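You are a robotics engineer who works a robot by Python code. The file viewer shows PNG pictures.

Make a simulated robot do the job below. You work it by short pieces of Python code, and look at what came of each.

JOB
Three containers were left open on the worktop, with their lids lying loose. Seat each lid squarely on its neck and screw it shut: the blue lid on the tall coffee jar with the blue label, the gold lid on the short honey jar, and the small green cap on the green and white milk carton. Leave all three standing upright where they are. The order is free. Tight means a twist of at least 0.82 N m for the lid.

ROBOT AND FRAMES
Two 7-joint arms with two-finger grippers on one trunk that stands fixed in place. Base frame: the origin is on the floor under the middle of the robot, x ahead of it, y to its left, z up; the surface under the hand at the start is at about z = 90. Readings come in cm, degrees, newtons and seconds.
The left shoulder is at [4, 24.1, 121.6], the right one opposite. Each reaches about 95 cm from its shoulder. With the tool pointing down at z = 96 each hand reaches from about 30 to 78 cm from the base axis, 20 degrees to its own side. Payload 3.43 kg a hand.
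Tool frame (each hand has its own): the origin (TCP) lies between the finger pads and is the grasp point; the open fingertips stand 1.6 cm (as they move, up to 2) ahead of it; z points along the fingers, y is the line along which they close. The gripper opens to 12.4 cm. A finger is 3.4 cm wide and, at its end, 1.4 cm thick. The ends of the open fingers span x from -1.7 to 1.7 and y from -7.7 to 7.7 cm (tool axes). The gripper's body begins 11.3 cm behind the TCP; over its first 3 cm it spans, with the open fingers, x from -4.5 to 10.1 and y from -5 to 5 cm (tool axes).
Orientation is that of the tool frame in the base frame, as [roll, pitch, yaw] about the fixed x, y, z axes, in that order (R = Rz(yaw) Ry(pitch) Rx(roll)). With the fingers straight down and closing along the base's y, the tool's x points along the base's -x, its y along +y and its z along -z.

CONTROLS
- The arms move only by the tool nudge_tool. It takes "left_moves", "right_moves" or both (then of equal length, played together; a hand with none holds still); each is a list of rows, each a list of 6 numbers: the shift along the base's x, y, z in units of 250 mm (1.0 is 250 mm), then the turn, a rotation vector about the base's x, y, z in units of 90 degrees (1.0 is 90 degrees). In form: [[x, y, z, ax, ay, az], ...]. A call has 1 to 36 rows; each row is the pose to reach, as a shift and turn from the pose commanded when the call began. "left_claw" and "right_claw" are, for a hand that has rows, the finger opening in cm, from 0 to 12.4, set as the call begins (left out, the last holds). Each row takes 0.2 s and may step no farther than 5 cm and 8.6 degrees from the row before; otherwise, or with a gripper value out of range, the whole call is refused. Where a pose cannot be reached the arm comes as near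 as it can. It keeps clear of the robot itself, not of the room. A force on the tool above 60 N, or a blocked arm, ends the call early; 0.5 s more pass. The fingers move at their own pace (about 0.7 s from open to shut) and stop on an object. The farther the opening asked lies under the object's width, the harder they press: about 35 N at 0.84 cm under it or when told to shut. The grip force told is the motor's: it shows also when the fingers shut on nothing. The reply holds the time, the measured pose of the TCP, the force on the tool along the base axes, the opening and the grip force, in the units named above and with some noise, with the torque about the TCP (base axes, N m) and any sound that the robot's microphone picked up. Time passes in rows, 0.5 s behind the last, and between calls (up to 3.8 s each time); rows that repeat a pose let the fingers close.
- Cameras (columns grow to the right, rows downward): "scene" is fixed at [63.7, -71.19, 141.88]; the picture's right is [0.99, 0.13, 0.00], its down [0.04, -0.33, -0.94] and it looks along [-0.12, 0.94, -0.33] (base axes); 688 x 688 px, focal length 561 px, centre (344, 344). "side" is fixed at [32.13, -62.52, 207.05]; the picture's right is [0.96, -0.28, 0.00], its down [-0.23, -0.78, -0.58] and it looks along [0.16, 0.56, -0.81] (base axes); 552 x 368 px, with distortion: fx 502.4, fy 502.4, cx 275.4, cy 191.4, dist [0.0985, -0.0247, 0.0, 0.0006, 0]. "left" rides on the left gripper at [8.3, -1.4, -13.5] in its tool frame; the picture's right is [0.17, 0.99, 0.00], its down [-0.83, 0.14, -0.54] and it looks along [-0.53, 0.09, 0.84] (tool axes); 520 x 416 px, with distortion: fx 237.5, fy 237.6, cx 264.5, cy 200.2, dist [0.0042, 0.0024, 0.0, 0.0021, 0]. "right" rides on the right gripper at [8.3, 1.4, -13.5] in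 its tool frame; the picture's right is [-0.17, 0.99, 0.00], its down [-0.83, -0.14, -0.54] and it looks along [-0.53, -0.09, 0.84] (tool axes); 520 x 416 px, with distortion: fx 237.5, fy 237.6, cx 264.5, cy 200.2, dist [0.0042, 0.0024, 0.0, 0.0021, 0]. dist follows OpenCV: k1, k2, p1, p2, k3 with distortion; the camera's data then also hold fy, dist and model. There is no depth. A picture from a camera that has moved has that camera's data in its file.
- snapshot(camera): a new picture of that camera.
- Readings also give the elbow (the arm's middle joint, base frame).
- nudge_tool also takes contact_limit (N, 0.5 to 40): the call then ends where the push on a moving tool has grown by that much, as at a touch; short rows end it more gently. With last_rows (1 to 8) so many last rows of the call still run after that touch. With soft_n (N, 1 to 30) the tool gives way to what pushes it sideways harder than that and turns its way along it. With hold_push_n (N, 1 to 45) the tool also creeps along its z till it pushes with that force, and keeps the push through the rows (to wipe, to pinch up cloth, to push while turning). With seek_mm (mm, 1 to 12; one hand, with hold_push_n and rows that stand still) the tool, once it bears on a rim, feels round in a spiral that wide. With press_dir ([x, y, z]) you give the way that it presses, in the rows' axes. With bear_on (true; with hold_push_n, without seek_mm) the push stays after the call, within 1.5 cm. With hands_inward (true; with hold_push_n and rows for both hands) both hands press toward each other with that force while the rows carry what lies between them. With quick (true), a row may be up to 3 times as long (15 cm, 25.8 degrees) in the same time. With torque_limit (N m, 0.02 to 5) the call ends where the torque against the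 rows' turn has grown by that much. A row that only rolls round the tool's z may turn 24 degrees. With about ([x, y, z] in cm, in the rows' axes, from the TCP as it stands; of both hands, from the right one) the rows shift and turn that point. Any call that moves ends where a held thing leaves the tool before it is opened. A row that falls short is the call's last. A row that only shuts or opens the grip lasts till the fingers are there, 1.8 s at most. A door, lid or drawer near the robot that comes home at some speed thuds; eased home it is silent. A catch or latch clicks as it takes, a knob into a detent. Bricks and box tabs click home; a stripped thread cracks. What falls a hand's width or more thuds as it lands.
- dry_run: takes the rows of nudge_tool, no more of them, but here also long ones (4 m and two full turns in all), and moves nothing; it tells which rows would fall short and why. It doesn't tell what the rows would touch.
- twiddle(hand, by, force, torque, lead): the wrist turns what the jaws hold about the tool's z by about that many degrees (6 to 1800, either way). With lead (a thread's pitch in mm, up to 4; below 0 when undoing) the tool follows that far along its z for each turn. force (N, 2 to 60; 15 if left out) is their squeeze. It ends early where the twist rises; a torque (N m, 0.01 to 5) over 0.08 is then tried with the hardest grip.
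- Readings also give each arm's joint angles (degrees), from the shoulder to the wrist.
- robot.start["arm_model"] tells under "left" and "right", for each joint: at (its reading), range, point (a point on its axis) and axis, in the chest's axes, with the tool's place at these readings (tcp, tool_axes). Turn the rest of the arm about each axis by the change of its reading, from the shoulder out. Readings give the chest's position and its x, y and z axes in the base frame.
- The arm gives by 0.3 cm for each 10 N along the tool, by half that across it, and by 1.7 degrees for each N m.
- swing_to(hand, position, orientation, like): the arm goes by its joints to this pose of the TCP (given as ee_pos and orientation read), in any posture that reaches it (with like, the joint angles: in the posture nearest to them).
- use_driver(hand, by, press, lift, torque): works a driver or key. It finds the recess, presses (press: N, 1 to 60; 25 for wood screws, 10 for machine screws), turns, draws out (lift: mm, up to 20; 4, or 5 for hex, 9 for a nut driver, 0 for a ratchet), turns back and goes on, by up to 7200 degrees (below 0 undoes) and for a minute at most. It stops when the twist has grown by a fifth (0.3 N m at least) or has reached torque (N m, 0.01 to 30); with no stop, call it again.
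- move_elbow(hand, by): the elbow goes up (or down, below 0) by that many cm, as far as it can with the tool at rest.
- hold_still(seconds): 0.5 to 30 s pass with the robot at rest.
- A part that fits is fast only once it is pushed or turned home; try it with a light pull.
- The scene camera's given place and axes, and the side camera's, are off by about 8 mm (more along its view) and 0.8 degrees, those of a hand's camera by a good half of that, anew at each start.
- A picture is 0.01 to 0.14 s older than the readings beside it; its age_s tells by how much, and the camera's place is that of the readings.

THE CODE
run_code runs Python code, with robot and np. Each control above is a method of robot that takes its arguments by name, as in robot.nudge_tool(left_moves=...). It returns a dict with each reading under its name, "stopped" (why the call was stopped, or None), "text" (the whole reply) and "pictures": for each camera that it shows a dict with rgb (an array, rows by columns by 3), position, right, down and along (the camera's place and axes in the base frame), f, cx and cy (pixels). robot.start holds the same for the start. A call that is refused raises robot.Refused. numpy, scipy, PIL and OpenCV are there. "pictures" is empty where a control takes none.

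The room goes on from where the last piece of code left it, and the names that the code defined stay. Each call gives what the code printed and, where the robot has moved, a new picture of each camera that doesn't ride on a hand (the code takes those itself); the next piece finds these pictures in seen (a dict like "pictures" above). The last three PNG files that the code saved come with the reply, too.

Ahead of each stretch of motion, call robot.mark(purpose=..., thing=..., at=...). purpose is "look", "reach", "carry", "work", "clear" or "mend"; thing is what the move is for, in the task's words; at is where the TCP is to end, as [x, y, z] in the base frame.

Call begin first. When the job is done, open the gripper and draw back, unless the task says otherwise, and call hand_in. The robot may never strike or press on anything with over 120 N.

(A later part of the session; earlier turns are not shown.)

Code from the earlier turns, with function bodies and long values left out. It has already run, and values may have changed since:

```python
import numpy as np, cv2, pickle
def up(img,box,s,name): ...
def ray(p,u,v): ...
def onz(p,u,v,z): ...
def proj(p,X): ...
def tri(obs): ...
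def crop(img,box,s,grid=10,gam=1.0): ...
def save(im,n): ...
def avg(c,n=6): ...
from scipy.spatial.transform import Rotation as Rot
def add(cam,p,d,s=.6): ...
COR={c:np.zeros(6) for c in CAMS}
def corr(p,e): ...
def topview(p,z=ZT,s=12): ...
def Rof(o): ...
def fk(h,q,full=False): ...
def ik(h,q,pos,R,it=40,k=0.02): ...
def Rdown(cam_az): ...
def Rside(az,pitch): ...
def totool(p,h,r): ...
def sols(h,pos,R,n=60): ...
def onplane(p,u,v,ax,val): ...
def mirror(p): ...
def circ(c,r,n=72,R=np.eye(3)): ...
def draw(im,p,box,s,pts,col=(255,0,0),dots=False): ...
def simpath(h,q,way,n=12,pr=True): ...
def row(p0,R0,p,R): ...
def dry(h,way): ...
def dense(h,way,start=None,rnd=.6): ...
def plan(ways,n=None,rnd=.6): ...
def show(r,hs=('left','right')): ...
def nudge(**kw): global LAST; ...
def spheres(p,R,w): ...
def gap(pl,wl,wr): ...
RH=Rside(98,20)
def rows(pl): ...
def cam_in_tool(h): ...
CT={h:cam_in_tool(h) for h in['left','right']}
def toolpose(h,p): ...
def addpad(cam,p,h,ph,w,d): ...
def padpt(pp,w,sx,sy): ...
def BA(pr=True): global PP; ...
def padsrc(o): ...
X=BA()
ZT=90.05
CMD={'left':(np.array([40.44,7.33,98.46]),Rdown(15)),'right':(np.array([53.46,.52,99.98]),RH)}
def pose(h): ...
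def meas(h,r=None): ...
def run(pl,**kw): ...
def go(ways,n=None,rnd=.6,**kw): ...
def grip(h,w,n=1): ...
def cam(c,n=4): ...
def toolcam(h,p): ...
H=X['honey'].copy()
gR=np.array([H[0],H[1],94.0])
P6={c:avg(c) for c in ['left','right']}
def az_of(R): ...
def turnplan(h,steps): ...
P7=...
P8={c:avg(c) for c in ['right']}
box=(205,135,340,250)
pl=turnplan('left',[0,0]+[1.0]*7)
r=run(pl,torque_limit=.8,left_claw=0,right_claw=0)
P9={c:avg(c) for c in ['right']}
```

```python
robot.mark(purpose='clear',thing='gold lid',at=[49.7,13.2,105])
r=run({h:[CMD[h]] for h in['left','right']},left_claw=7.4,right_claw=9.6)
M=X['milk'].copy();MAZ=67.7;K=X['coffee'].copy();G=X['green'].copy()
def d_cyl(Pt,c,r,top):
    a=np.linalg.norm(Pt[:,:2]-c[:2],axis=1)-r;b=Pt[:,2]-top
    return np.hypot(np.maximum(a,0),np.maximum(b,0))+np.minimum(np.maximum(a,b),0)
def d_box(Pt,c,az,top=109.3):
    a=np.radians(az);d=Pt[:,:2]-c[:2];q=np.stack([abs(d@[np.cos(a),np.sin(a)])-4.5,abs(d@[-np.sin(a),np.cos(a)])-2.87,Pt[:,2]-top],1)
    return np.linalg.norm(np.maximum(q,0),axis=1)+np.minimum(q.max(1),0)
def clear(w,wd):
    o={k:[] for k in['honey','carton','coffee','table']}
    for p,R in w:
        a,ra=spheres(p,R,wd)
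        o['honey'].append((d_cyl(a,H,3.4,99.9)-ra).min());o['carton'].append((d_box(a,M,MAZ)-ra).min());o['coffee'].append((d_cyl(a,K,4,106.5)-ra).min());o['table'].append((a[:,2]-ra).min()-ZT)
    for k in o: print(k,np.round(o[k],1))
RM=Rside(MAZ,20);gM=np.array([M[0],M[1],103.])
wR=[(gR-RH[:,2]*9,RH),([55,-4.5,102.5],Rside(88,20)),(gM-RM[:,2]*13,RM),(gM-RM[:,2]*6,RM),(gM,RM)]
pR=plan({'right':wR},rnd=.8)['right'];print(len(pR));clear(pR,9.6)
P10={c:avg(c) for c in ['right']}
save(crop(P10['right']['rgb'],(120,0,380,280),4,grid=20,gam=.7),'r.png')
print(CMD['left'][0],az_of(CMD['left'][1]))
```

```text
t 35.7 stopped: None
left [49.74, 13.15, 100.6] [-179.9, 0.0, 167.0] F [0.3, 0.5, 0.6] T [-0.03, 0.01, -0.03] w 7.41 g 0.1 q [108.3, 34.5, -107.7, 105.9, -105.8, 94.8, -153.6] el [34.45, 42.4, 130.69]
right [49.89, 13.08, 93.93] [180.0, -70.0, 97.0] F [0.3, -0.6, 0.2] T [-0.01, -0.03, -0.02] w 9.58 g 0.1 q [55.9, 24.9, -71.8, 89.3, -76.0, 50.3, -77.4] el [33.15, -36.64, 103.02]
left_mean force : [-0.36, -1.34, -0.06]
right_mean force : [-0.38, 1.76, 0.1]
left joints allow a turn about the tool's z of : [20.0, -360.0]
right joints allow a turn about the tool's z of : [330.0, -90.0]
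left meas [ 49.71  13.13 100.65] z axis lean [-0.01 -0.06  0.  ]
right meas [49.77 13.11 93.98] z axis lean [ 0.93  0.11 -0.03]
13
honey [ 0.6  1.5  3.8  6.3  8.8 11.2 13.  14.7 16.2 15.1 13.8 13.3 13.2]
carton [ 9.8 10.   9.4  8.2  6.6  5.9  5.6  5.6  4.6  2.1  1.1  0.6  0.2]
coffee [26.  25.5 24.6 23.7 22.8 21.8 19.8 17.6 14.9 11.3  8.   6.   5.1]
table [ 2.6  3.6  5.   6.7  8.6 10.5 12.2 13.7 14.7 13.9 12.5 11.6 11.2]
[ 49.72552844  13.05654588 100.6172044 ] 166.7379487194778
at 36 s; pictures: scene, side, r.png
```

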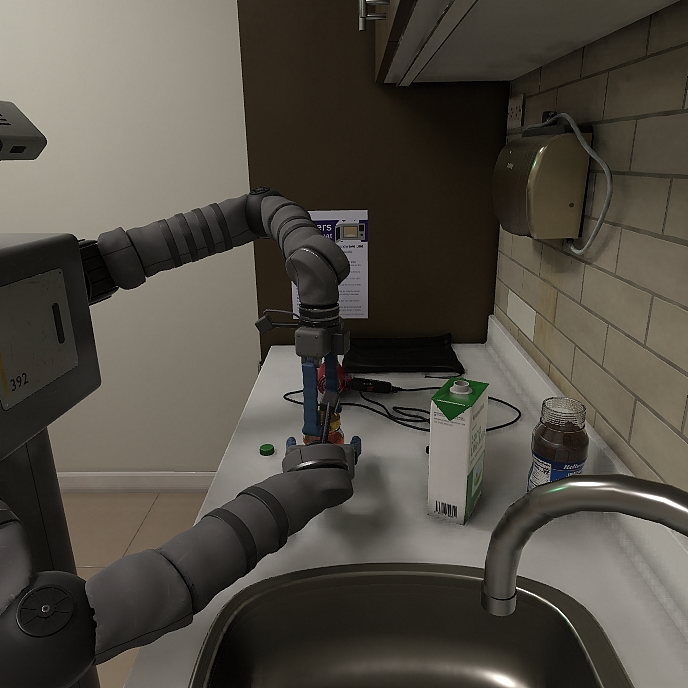

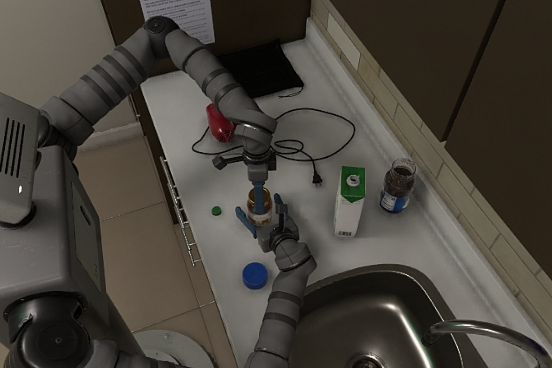

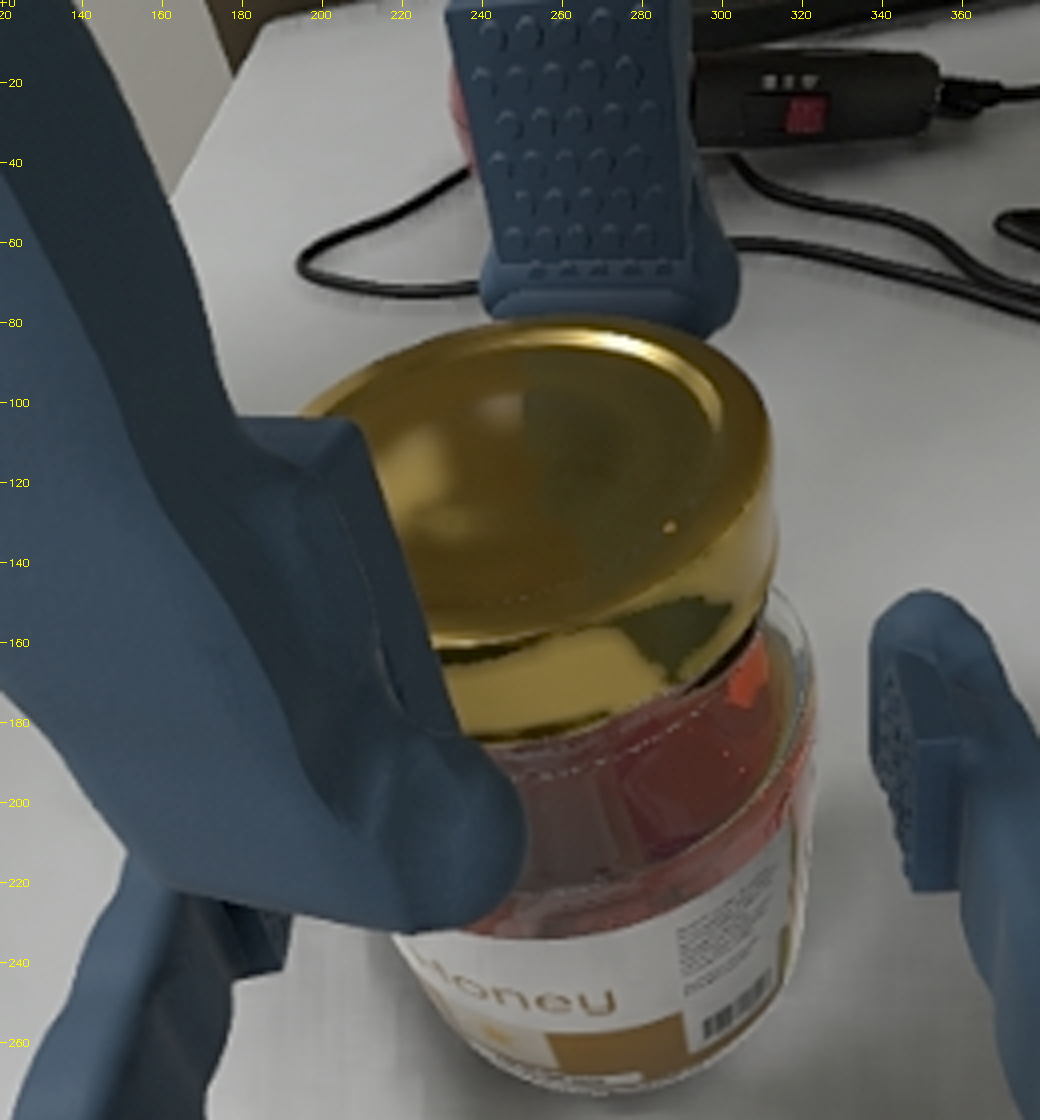

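```python
def smooth01(n,lead=0,tail=0):
    m=n-lead-tail;i=np.arange(m);w=np.minimum(1,np.minimum(i+1,m-i)/3.);s=np.cumsum(w)/w.sum()
    return np.r_[np.zeros(lead),s,np.ones(tail)]
def downplan(h,pts,daz,n,rnd=.6,lead=0,tail=0):
    R0=CMD[h][1];w=plan({h:[(p,R0) for p in pts]},n=n,rnd=rnd)[h]
    return [(p,Rot.from_rotvec([0,0,np.radians(daz*s)]).as_matrix()@R0) for (p,_),s in zip(w,smooth01(len(w),lead,tail))]
CMD['left']=(np.array([49.72,13.12,100.63]),Rdown(167))
pL=downplan('left',[[49.72,13.12,105.5],[G[0]+.5,G[1],105],[G[0],G[1],97]],193,18,rnd=.5,lead=1)
pR=plan({'right':wR},rnd=.8,n=len(pL))['right']
pl={'left':pL,'right':pR};print(gap(pl,7.4,9.6));clear(pL,7.4);clear(pR,9.6)
t=robot.dry_run(**rows(pl))['text'];print(t)
if t.startswith('every') and gap(pl,7.4,9.6).min()>1.5:
    robot.mark(purpose='reach',thing='green cap',at=[float(G[0]),float(G[1]),92.0])
    r=run(pl)
    P11={c:avg(c) for c in ['left','right']}
    save(crop(P11['left']['rgb'],(180,100,360,260),5,grid=10,gam=.7),'l.png');save(crop(P11['right']['rgb'],(0,0,520,416),2,grid=20,gam=.7),'r.png')
```

```text
[ 2.4  3.5  4.9  6.3  7.1  8.5 10.6 13.3 16.  18.7 19.3 19.9 20.  19.5 19.  18.9 19.1 19.2]
honey [-0.4  0.3  1.5  2.7  3.2  3.3  3.3  3.2  3.2  3.3  4.   4.9  5.6  6.4  7.4  7.1  6.5  6.2]
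carton [15.3 15.7 16.4 17.2 17.7 18.5 19.5 20.7 22.1 23.8 25.  24.1 22.9 22.  21.4 21.4 21.6 21.8]
coffee [28.5 28.7 29.3 30.4 31.4 31.9 32.6 33.6 34.8 36.2 37.9 38.5 37.  35.6 34.6 34.2 34.2 34.3]
table [ 8.9  9.9 11.2 12.5 13.1 13.2 13.1 13.1 13.  12.9 12.5 11.6 10.3  9.   7.6  6.2  5.3  4.9]
honey [ 0.6  1.   2.2  3.9  5.7  7.4  9.1 10.8 12.2 13.3 14.5 15.8 16.1 15.2 14.2 13.5 13.3 13.2]
carton [ 9.8  9.8 10.   9.3  8.5  7.3  6.4  6.   5.7  5.7  5.6  5.3  4.1  2.2  1.1  0.6  0.6  0.2]
coffee [26.  25.7 25.2 24.6 23.9 23.3 22.7 22.  20.9 19.4 17.8 16.2 14.  11.5  9.2  7.   5.7  5.1]
table [ 2.5  3.1  4.1  5.1  6.3  7.5  8.8 10.2 11.4 12.5 13.6 14.5 14.6 14.  13.1 12.1 11.5 11.2]
every row is in reach
Traceback (most recent call last):
  File "code28", line 15, in <module>
    r=run(pl)
  File "code17", line 9, in run
    r=nudge(**rows(pl),**kw)
  File "code12", line 43, in nudge
    r=robot.nudge_tool(**kw);LAST=r;show(r);return r
Refused: row 4 steps farther than a row can; nothing moved
at 36 s; pictures: scene, side
```

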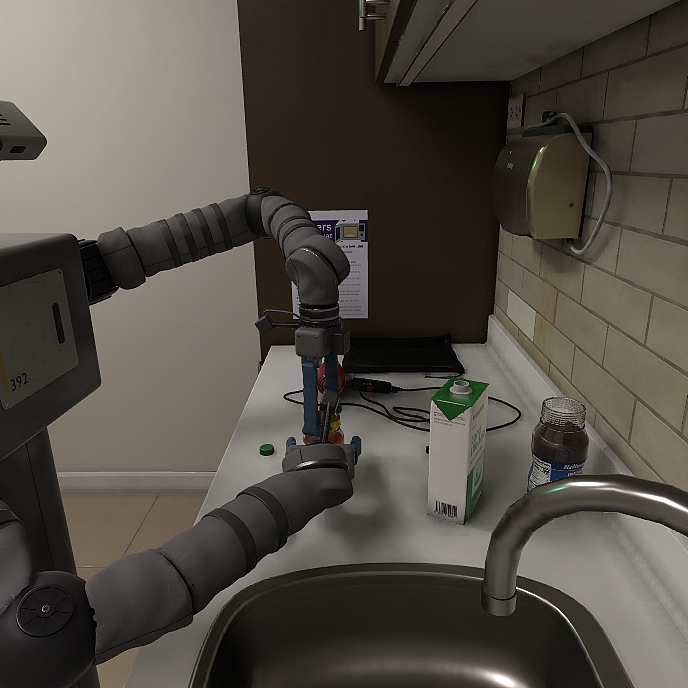

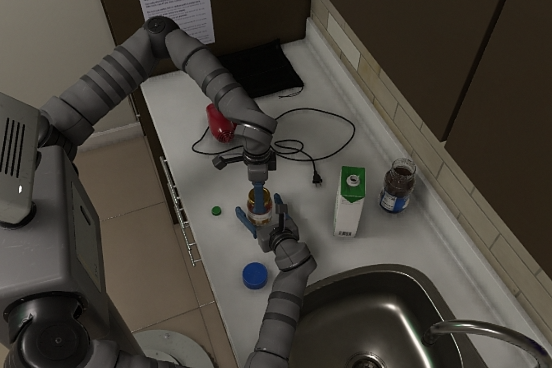

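```python
pL=downplan('left',[[49.72,13.12,105.5],[G[0]+.5,G[1],105],[G[0],G[1],97]],185,24,rnd=.5)
pR=plan({'right':wR},rnd=.8,n=len(pL))['right']
pl={'left':pL,'right':pR};print(gap(pl,7.4,9.6))
t=robot.dry_run(**rows(pl))['text'];print(t)
if t.startswith('every') and gap(pl,7.4,9.6).min()>1.5:
    robot.mark(purpose='reach',thing='green cap',at=[float(G[0]),float(G[1]),92.0])
    r=run(pl)
    P11={c:avg(c) for c in ['left','right']}
    c=corr(P11['left'],COR['left']);box=(230,130,320,200);im=crop(c['rgb'],box,10,gam=.7)
    for hh in(.1,1.1):draw(im,c,box,10,circ(G-[0,0,hh],1.27),dots=True)
    draw(im,c,box,10,[G],dots=True);save(im,'l.png');save(crop(P11['right']['rgb'],(0,0,520,416),2,grid=20,gam=.7),'r.png')
```

```text
[ 2.4  3.2  4.5  5.6  6.4  7.2  7.9  9.  10.5 12.3 14.2 16.2 18.2 18.9 19.5 20.  20.2 20.  19.5 19.1 18.8 18.7 18.7 18.8]
every row is in reach
t 41.1 stopped: None
left [38.61, 17.75, 96.94] [179.9, 0.2, -7.6] F [0.1, 0.4, 0.2] T [0.0, 0.02, 0.01] w 7.41 g 0.1 q [92.1, 49.5, -92.6, 130.1, -123.6, 107.2, 38.7] el [30.01, 50.41, 122.4]
right [71.54, 4.31, 103.05] [179.3, -70.0, 67.8] F [-0.6, -0.5, -0.5] T [0.0, 0.02, 0.03] w 9.58 g 0.0 q [67.1, 25.4, -66.7, 73.2, -81.6, 41.0, -56.6] el [35.98, -37.0, 109.29]
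left joints allow a turn about the tool's z of : [220.0, -160.0]
right joints allow a turn about the tool's z of : [310.0, -110.0]
left meas [38.62 17.67 96.95] z axis lean [-0.19 -0.07  0.  ]
right meas [ 71.53   4.27 103.05] z axis lean [ 0.63 -0.26  0.01]
at 41 s; pictures: scene, side, l.png, r.png
```

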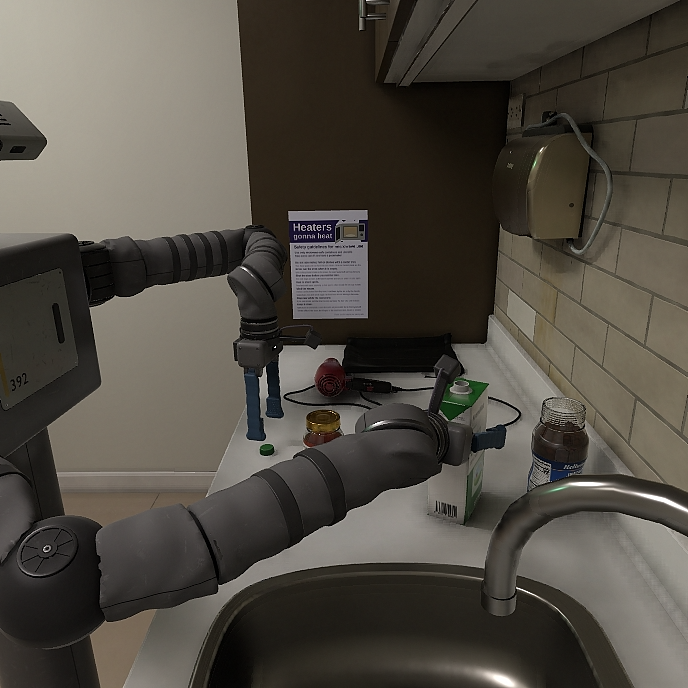

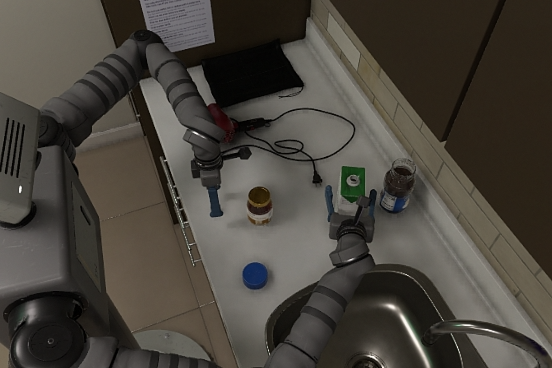

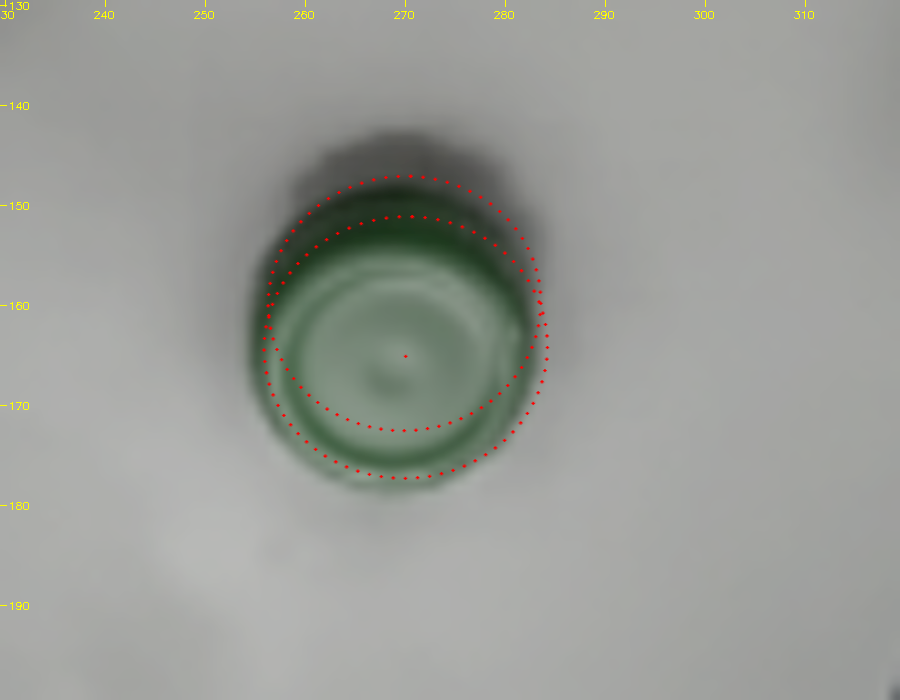

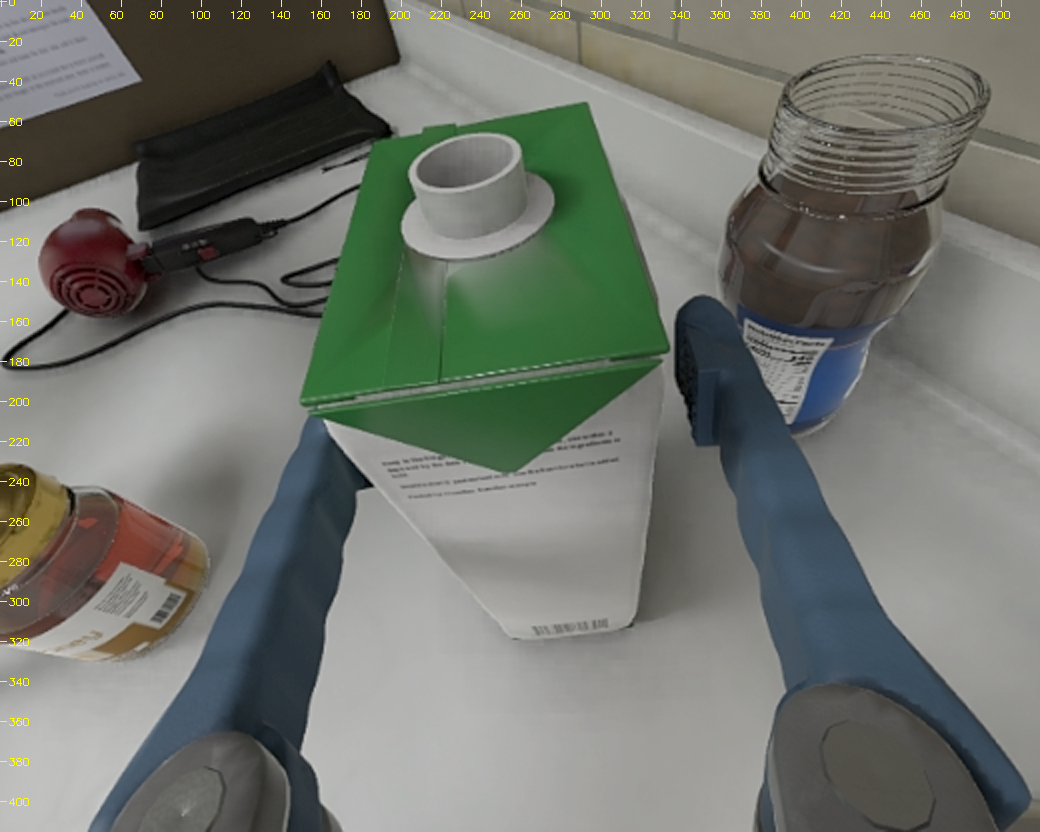

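```python
def fused(h,p):
    t,R=meas(h);q=dict(p);q['position']=t+R@CT[h][0];q['right'],q['down'],q['along']=(R@CT[h][1]).T;return q
F11={h:fused(h,P11[h]) for h in P11}
add('right',F11['right'],dict(c1=(150,201.5),c2=(333.5,175),c3=(292.5,50.5),c4=(185,70),milk=(232.8,79.5),coffee=(437.5,45.5),b1=(256,319),b2=(317,313)),2.0)
add('left',F11['left'],dict(green=(268.8,166.4)),.8)
X=BA()
c=corr(F11['right'],COR['right']);box=(330,0,520,240);im=crop(c['rgb'],box,4,gam=.7)
for r_,hh in[(2.9,0),(2.95,2.6),(4,5.5),(4,7),(3.6,9.5),(4,13),(3.9,15.5)]: draw(im,c,box,4,circ(X['coffee']-[0,0,hh],r_),dots=True)
save(im,'r.png')
box=(180,50,300,140);im=crop(c['rgb'],box,8,gam=.7)
for r_,hh in[(1.08,0),(1.08,.95),(1.55,.95)]: draw(im,c,box,8,circ(X['milk']-[0,0,hh],r_),dots=True)
save(im,'r2.png')
print('green',onz(corr(F11['left'],COR['left']),268.8,166.4,91.15))
print('upstand foot',onz(c,450,180,ZT),onz(c,519,205,ZT),onz(c,215,50,ZT))
```

```text
scene [-0.03  0.23  0.13  0.66  0.63  1.23] [0.35 0.36 0.24 0.24 0.22 0.16]
side [ 0.22 -0.34  0.18  0.31  0.06  0.13] [0.5  0.5  0.41 0.22 0.22 0.2 ]
left [-0.31 -0.08 -0.39  0.3  -0.47 -0.25] [0.04 0.05 0.1  0.13 0.11 0.17]
right [ 0.06  0.04  1.19 -0.38  0.16 -0.07] [0.03 0.05 0.08 0.09 0.08 0.12]
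pad [ 1.19  4.68  0.36 -2.22 -0.04]
b1 [67.18  1.27 90.12] [0.07 0.1  0.12]
b2 [72.42 -0.87 90.12] [0.09 0.14 0.14]
blue [43.67 -5.   92.55] [0.06 0.07 0.1 ]
c1 [ 67.15   1.17 109.17] [0.05 0.11 0.1 ]
c2 [ 72.34  -0.99 109.18] [0.08 0.11 0.12]
c3 [ 75.8    7.42 109.04] [0.1  0.16 0.11]
c4 [ 70.46   9.31 109.21] [0.08 0.15 0.1 ]
coffee [ 86.61   6.77 106.15] [0.14 0.16 0.11]
gold [40.53  6.83 91.22] [0.06 0.06 0.1 ]
green [38.49 17.68 91.08] [0.05 0.05 0.1 ]
honey [49.7  13.09 99.57] [0.07 0.12 0.11]
milk [ 71.44   4.21 110.29] [0.07 0.15 0.1 ]
cost 53.47823354460471 101
green [38.46374045 17.77142096 91.15      ]
upstand foot [94.29959016  4.0903575  90.05      ] [96.80349434 -1.7968521  90.05      ] [84.6566432 65.0977916 90.05     ]
at 41 s; pictures: r.png, r2.png
```

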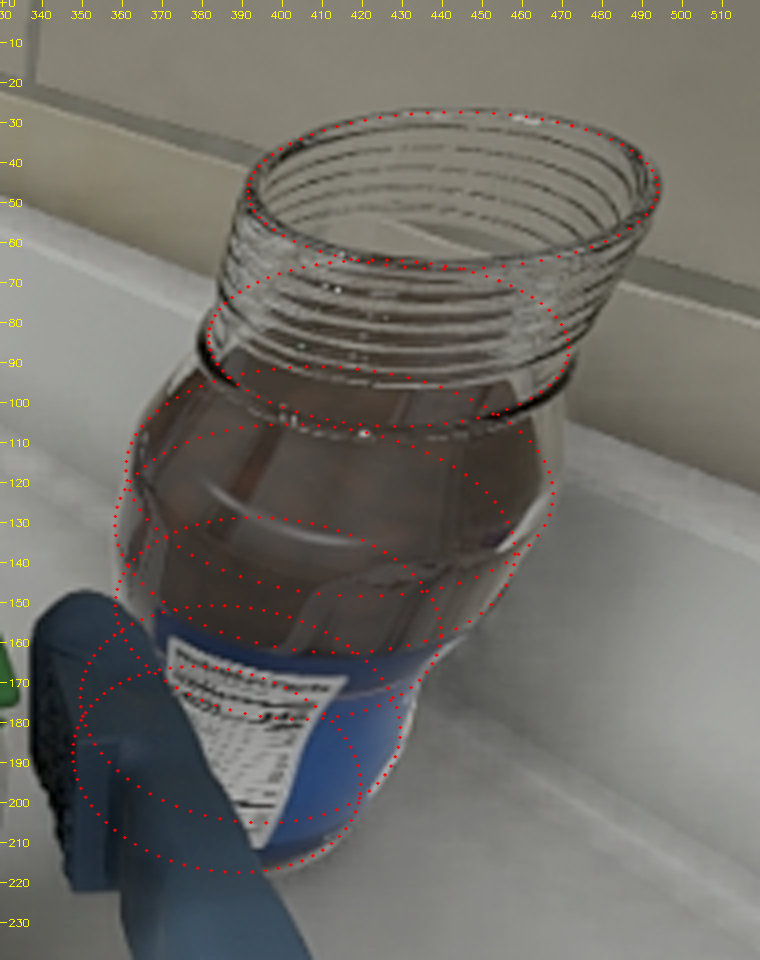

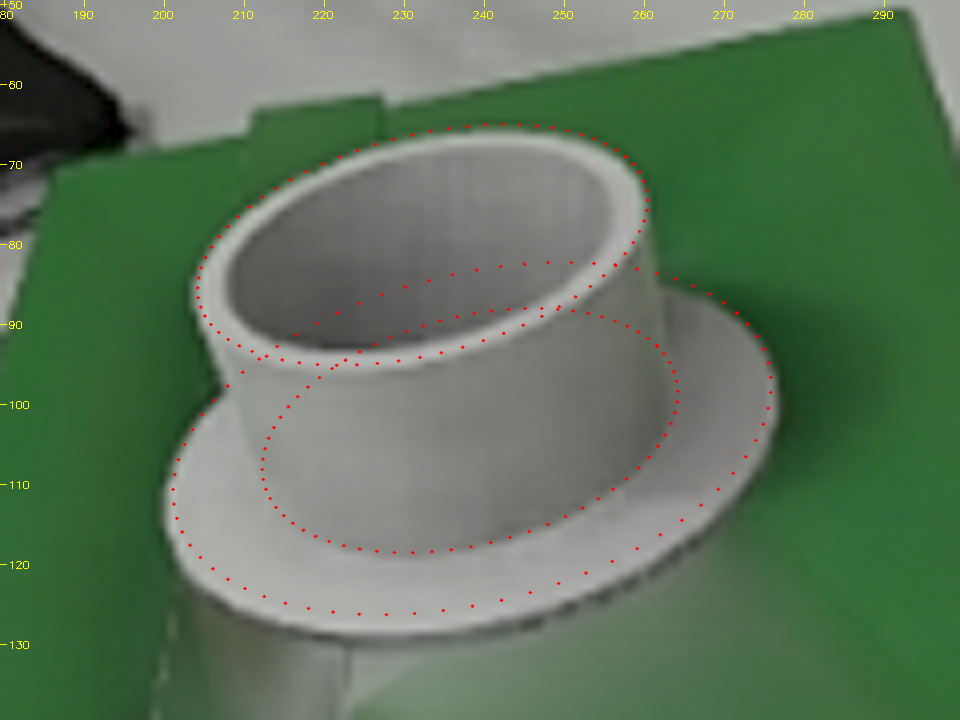

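```python
M=X['milk'].copy();K=X['coffee'].copy();G=np.array([38.47,17.73,91.1])
Rg=CMD['left'][1]
robot.mark(purpose='reach',thing='green cap',at=[38.45,17.7,92.0])
pl={'left':[(np.array([38.44,17.69,z]),Rg) for z in [96.4,95.4,94.4,93.4,92.8,92.45,92.25,92.12,92.02,91.95]]}
r=run(pl,contact_limit=2.5,left_claw=3.8)
P12={c:avg(c) for c in ['left']}
TL=toolcam('left',P12['left']);box=(220,150,330,240);im=crop(TL['rgb'],box,9,gam=.6)
for z in(1.0,1.95):draw(im,TL,box,9,circ([0,0,z],1.27),dots=True)
draw(im,TL,box,9,[[0,0,.88]],dots=True)
save(im,'l.png')
```

```text
t 44.6 stopped: stopped in row 10 (left hand): the force on the tool changed by as much as was asked; the commanded pose now lies on the row's line, as far along as the tool got
left [38.5, 17.78, 92.01] [179.9, 0.2, -7.6] F [-0.5, 0.6, 0.4] T [0.04, 0.02, -0.03] w 3.78 g 0.0 q [86.5, 49.3, -95.6, 129.6, -128.9, 102.8, 40.9] el [30.27, 49.89, 119.6]
right [71.52, 4.3, 103.06] [179.3, -70.0, 67.8] F [-0.2, 0.2, -0.9] T [-0.01, 0.0, 0.02] w 9.58 g 0.1 q [67.1, 25.4, -66.8, 73.3, -81.6, 41.0, -56.6] el [35.9, -37.4, 109.34]
left joints allow a turn about the tool's z of : [230.0, -160.0]
stopped in row 10 (left hand) : the force on the tool changed by as much as was asked; the commanded pose now lies on the row's line, as far along as the tool got
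left meas [38.49 17.71 91.97] z axis lean [-0.2  -0.04  0.  ]
at 45 s; pictures: scene, side, l.png
```

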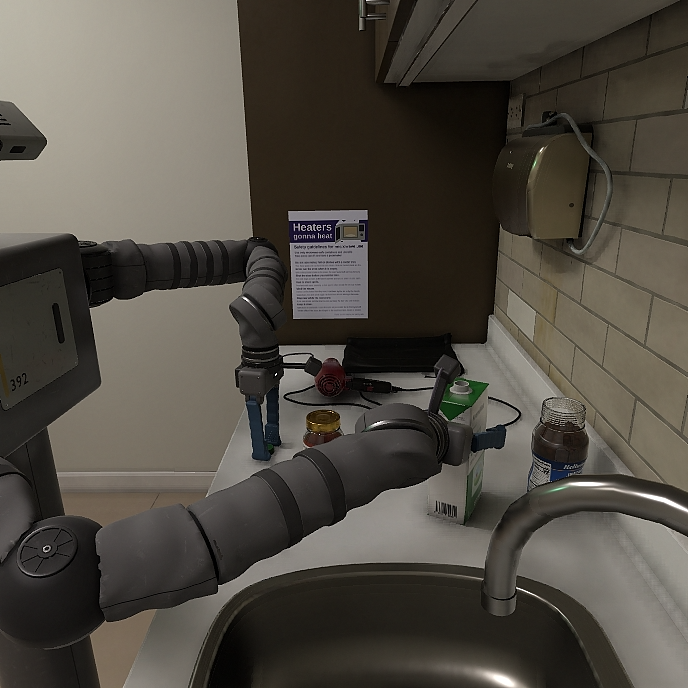

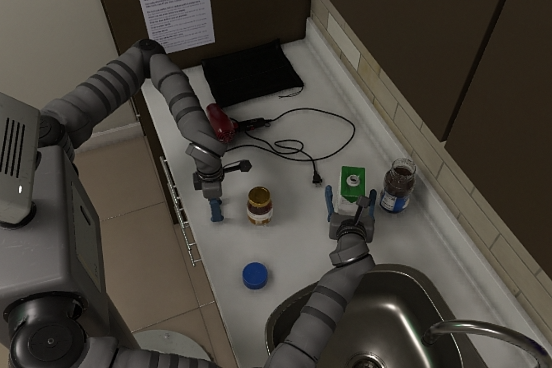

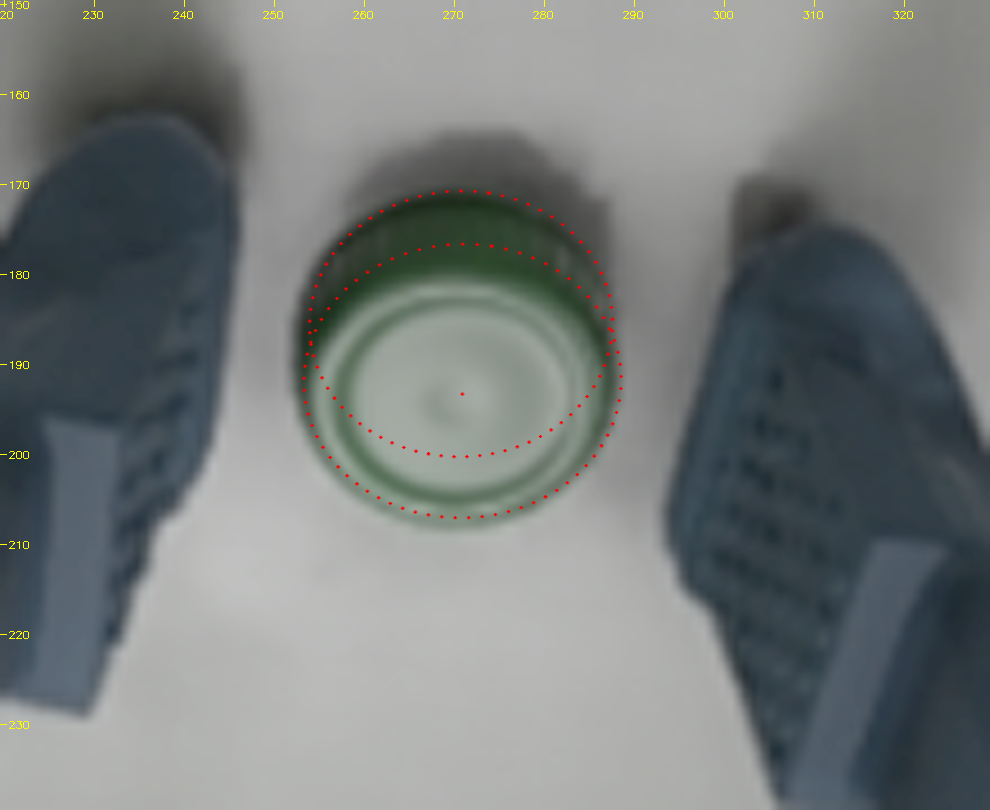

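```python
CMD['left']=(np.array([38.44,17.69,91.99]),Rg)
r=run({h:[CMD[h]] for h in['left','right']},left_claw=1.4,right_claw=5.0)
P13={c:avg(c) for c in ['left','right']}
TL=toolcam('left',P13['left']);box=(220,150,330,240);im=crop(TL['rgb'],box,9,gam=.6)
for z in(1.0,1.95):draw(im,TL,box,9,circ([0,0,z],1.27),dots=True)
draw(im,TL,box,9,[[0,0,.88]],dots=True)
save(im,'l.png')
save(np.hstack([crop(p['right']['rgb'],(130,30,380,340),3,grid=20,gam=.7) for p in(P11,P13)]),'r.png')
M2=np.array([67.0,5.5,M[2]]);gM2=gM+M2-M
pL=downplan('left',[[38.6,17.8,103],[48,15.5,114],[62,7.5,114.8],[M2[0],M2[1],114.4],[M2[0],M2[1],113.2]],165,22,rnd=.8)
pR=plan({'right':[(gM+[0,0,.8],RM),(gM2+[0,0,.8],RM),(gM2,RM)]},n=14,rnd=.08)['right'];pR+=[pR[-1]]*(len(pL)-len(pR))
pl={'left':pL,'right':pR};print(gap(pl,2.6,5.7));clear(pL,2.6)
print(np.array([np.r_[a[0],b[0]] for a,b in zip(pl['left'],pl['right'])]).round(2))
print(robot.dry_run(**rows(pl))['text'])
ex={'left':pL[::2]+[(np.array([M2[0],M2[1],111.7]),Rdown(157-a)) for a in range(0,330,20)]};ex['right']=[pR[-1]]*len(ex['left'])
print(robot.dry_run(**rows(ex))['text'],len(ex['left']))
```

```text
t 45.6 stopped: None
left [38.49, 17.78, 92.01] [179.9, 0.2, -7.6] F [0.3, -0.2, 0.0] T [-0.04, 0.03, 0.02] w 2.64 g 34.6 q [86.5, 49.3, -95.6, 129.6, -128.9, 102.8, 40.9] el [30.27, 49.89, 119.6]
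right [71.49, 4.32, 103.06] [179.3, -70.0, 67.8] F [-1.4, 0.7, -0.1] T [0.04, 0.02, 0.06] w 6.04 g 33.4 q [67.1, 25.4, -66.8, 73.4, -81.6, 41.0, -56.5] el [35.9, -37.4, 109.34]
left_mean force : [-0.01, 0.07, -0.01]
right_mean force : [-0.98, 0.44, -0.02]
left joints allow a turn about the tool's z of : [230.0, -160.0]
right joints allow a turn about the tool's z of : [310.0, -110.0]
left meas [38.48 17.71 91.97] z axis lean [-0.2  -0.05  0.  ]
right meas [ 71.45   4.32 103.05] z axis lean [ 0.57 -0.24  0.  ]
[19.8 20.4 21.3 22.4 23.6 23.9 22.4 20.7 19.  17.5 16.  14.7 13.5 12.1 10.8  9.7  8.8  7.4  5.6  4.3  4.   3.8]
honey [ 4.7  6.3  6.1  5.8  5.4  5.1  5.2  5.9  7.1  8.7 10.2 11.3 12.  12.2 12.4 12.8 13.6 14.8 16.1 17.4 18.2 18.5]
carton [21.6 21.8 22.4 23.4 24.4 25.4 26.1 24.9 23.6 22.2 20.8 19.  17.  15.  13.  11.1  9.2  7.4  5.7  4.   2.8  2.2]
coffee [33.9 34.1 34.7 35.6 36.6 37.4 38.  37.9 36.5 35.1 33.5 31.8 29.8 27.8 25.9 24.  22.1 20.2 18.4 16.5 15.2 14.5]
table [ 0.6  2.2  4.5  6.8  9.1 11.3 13.3 15.1 16.8 18.5 20.1 21.2 21.8 22.1 22.2 22.3 22.4 22.5 22.4 21.9 21.4 21.1]
[[ 38.45  17.7   92.76  71.47   4.18 103.16]
 [ 38.47  17.71  94.31  71.44   4.19 103.48]
 [ 38.52  17.73  96.62  71.12   4.29 103.78]
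 [ 38.63  17.74  98.94  70.65   4.42 103.8 ]
 [ 38.96  17.68 101.23  70.18   4.56 103.8 ]
 [ 39.7   17.52 103.42  69.72   4.69 103.8 ]
 [ 40.86  17.24 105.4   69.25   4.83 103.8 ]
 [ 42.25  16.91 107.23  68.78   4.96 103.8 ]
 [ 43.72  16.54 108.98  68.32   5.1  103.8 ]
 [ 45.25  16.14 110.67  67.85   5.23 103.8 ]
 [ 46.91  15.62 112.2   67.38   5.37 103.78]
 [ 48.77  14.86 113.35  67.06   5.46 103.48]
 [ 50.76  13.87 113.97  67.03   5.47 103.16]
 [ 52.78  12.76 114.24  67.03   5.47 103.  ]
 [ 54.79  11.62 114.39  67.03   5.47 103.  ]
 [ 56.8   10.47 114.5   67.03   5.47 103.  ]
 [ 58.83   9.34 114.59  67.03   5.47 103.  ]
 [ 60.87   8.26 114.63  67.03   5.47 103.  ]
 [ 62.95   7.24 114.53  67.03   5.47 103.  ]
 [ 65.03   6.32 114.1   67.03   5.47 103.  ]
 [ 66.36   5.76 113.54  67.03   5.47 103.  ]
 [ 67.     5.5  113.2   67.03   5.47 103.  ]]
every row is in reach
every row is in reach 28
at 46 s; pictures: scene, side, l.png, r.png
```

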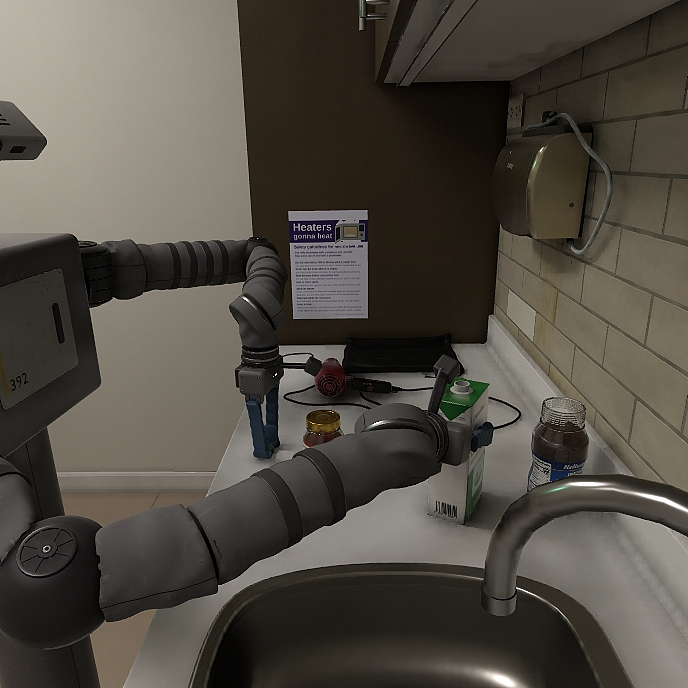

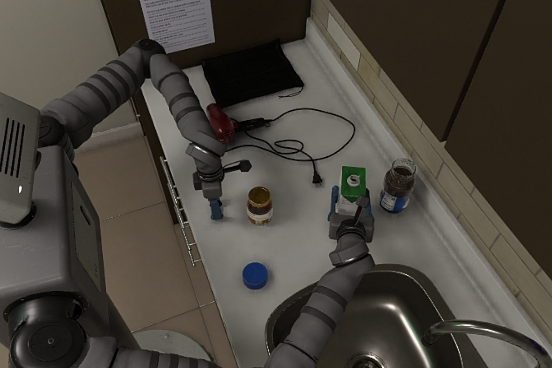

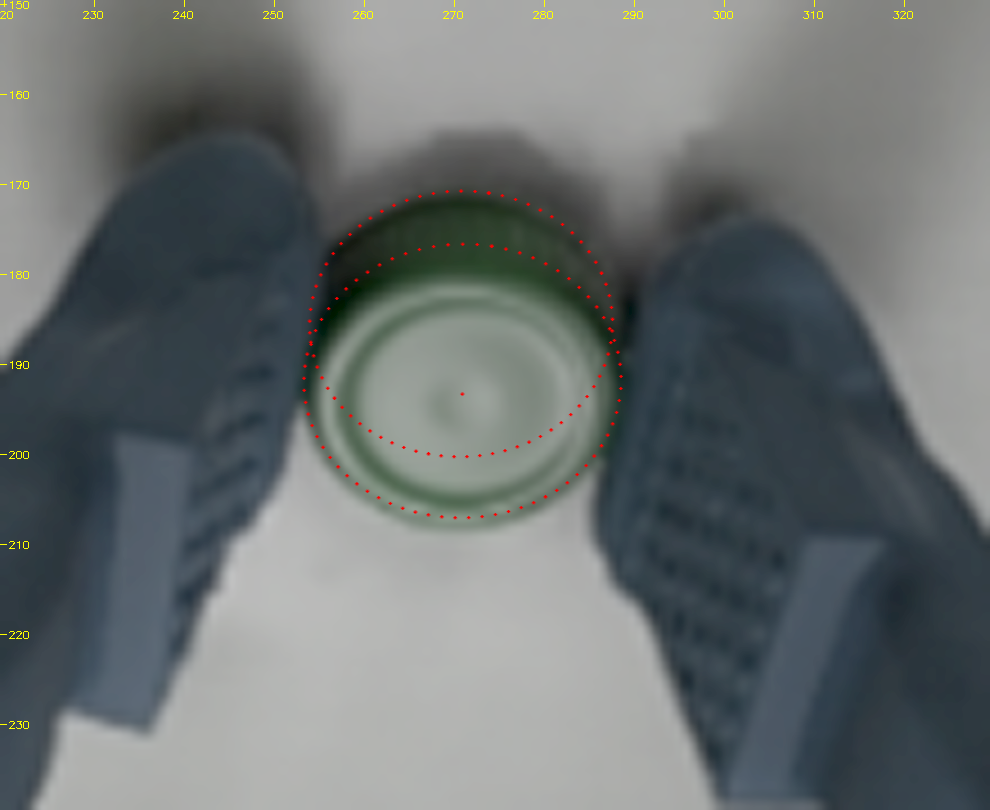

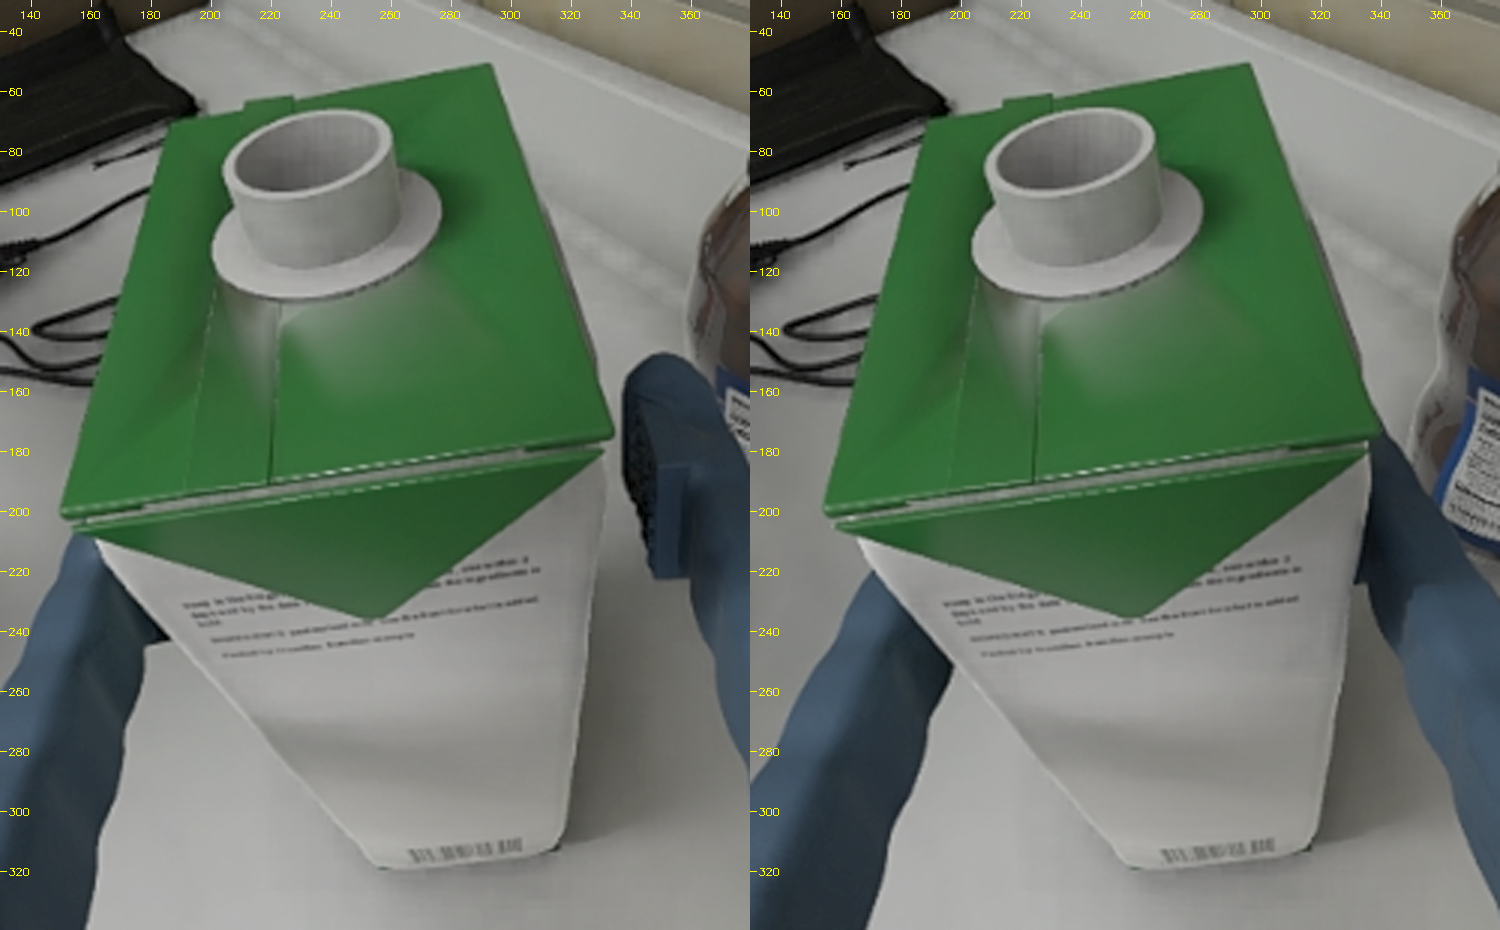

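```python
robot.mark(purpose='carry',thing='green cap',at=[67.0,5.5,111.7])
r=run(pl)
P14={c:fused(c,avg(c)) for c in ['left','right']}
tl,Rl=meas('left')
c=corr(P14['right'],COR['right']);box=(170,0,310,140);im=crop(c['rgb'],box,7,gam=.7)
for r_,hh in[(1.08,0),(1.55,1.0)]: draw(im,c,box,7,circ(M2-[0,0,hh],r_),dots=True)
for hh in[1.0,1.95]: draw(im,c,box,7,circ(tl+Rl@[-.05,0,hh],1.27),(255,255,0),dots=True)
save(im,'r.png')
c=corr(P14['left'],COR['left']);box=(220,130,330,230);im=crop(c['rgb'],box,9,gam=.7)
for r_,hh in[(1.08,0),(1.55,1.0)]: draw(im,c,box,9,circ(M2-[0,0,hh],r_),dots=True)
for hh in[1.0,1.95]: draw(im,c,box,9,circ(tl+Rl@[-.05,0,hh],1.27),(255,255,0),dots=True)
save(im,'l.png')
```

```text
t 50.5 stopped: None
left [66.96, 5.46, 113.13] [179.9, 0.0, 157.0] F [-0.1, 0.0, 0.1] T [0.01, 0.03, 0.03] w 2.64 g 34.8 q [101.1, 3.2, -80.8, 41.1, -138.7, 132.4, 147.2] el [40.24, 23.25, 129.03]
right [67.02, 5.57, 103.04] [178.6, -70.0, 68.5] F [1.4, 1.0, -5.4] T [-0.03, -0.16, 0.06] w 6.04 g 33.8 q [66.8, 29.7, -70.6, 85.3, -88.5, 34.5, -42.4] el [34.83, -39.91, 109.32]
left joints allow a turn about the tool's z of : [320.0, -30.0]
right joints allow a turn about the tool's z of : [320.0, -130.0]
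left meas [ 67.02   5.45 113.14] z axis lean [0.04 0.1  0.  ]
right meas [ 67.03   5.5  103.02] z axis lean [ 0.63 -0.26  0.01]
at 51 s; pictures: scene, side, r.png, l.png
```

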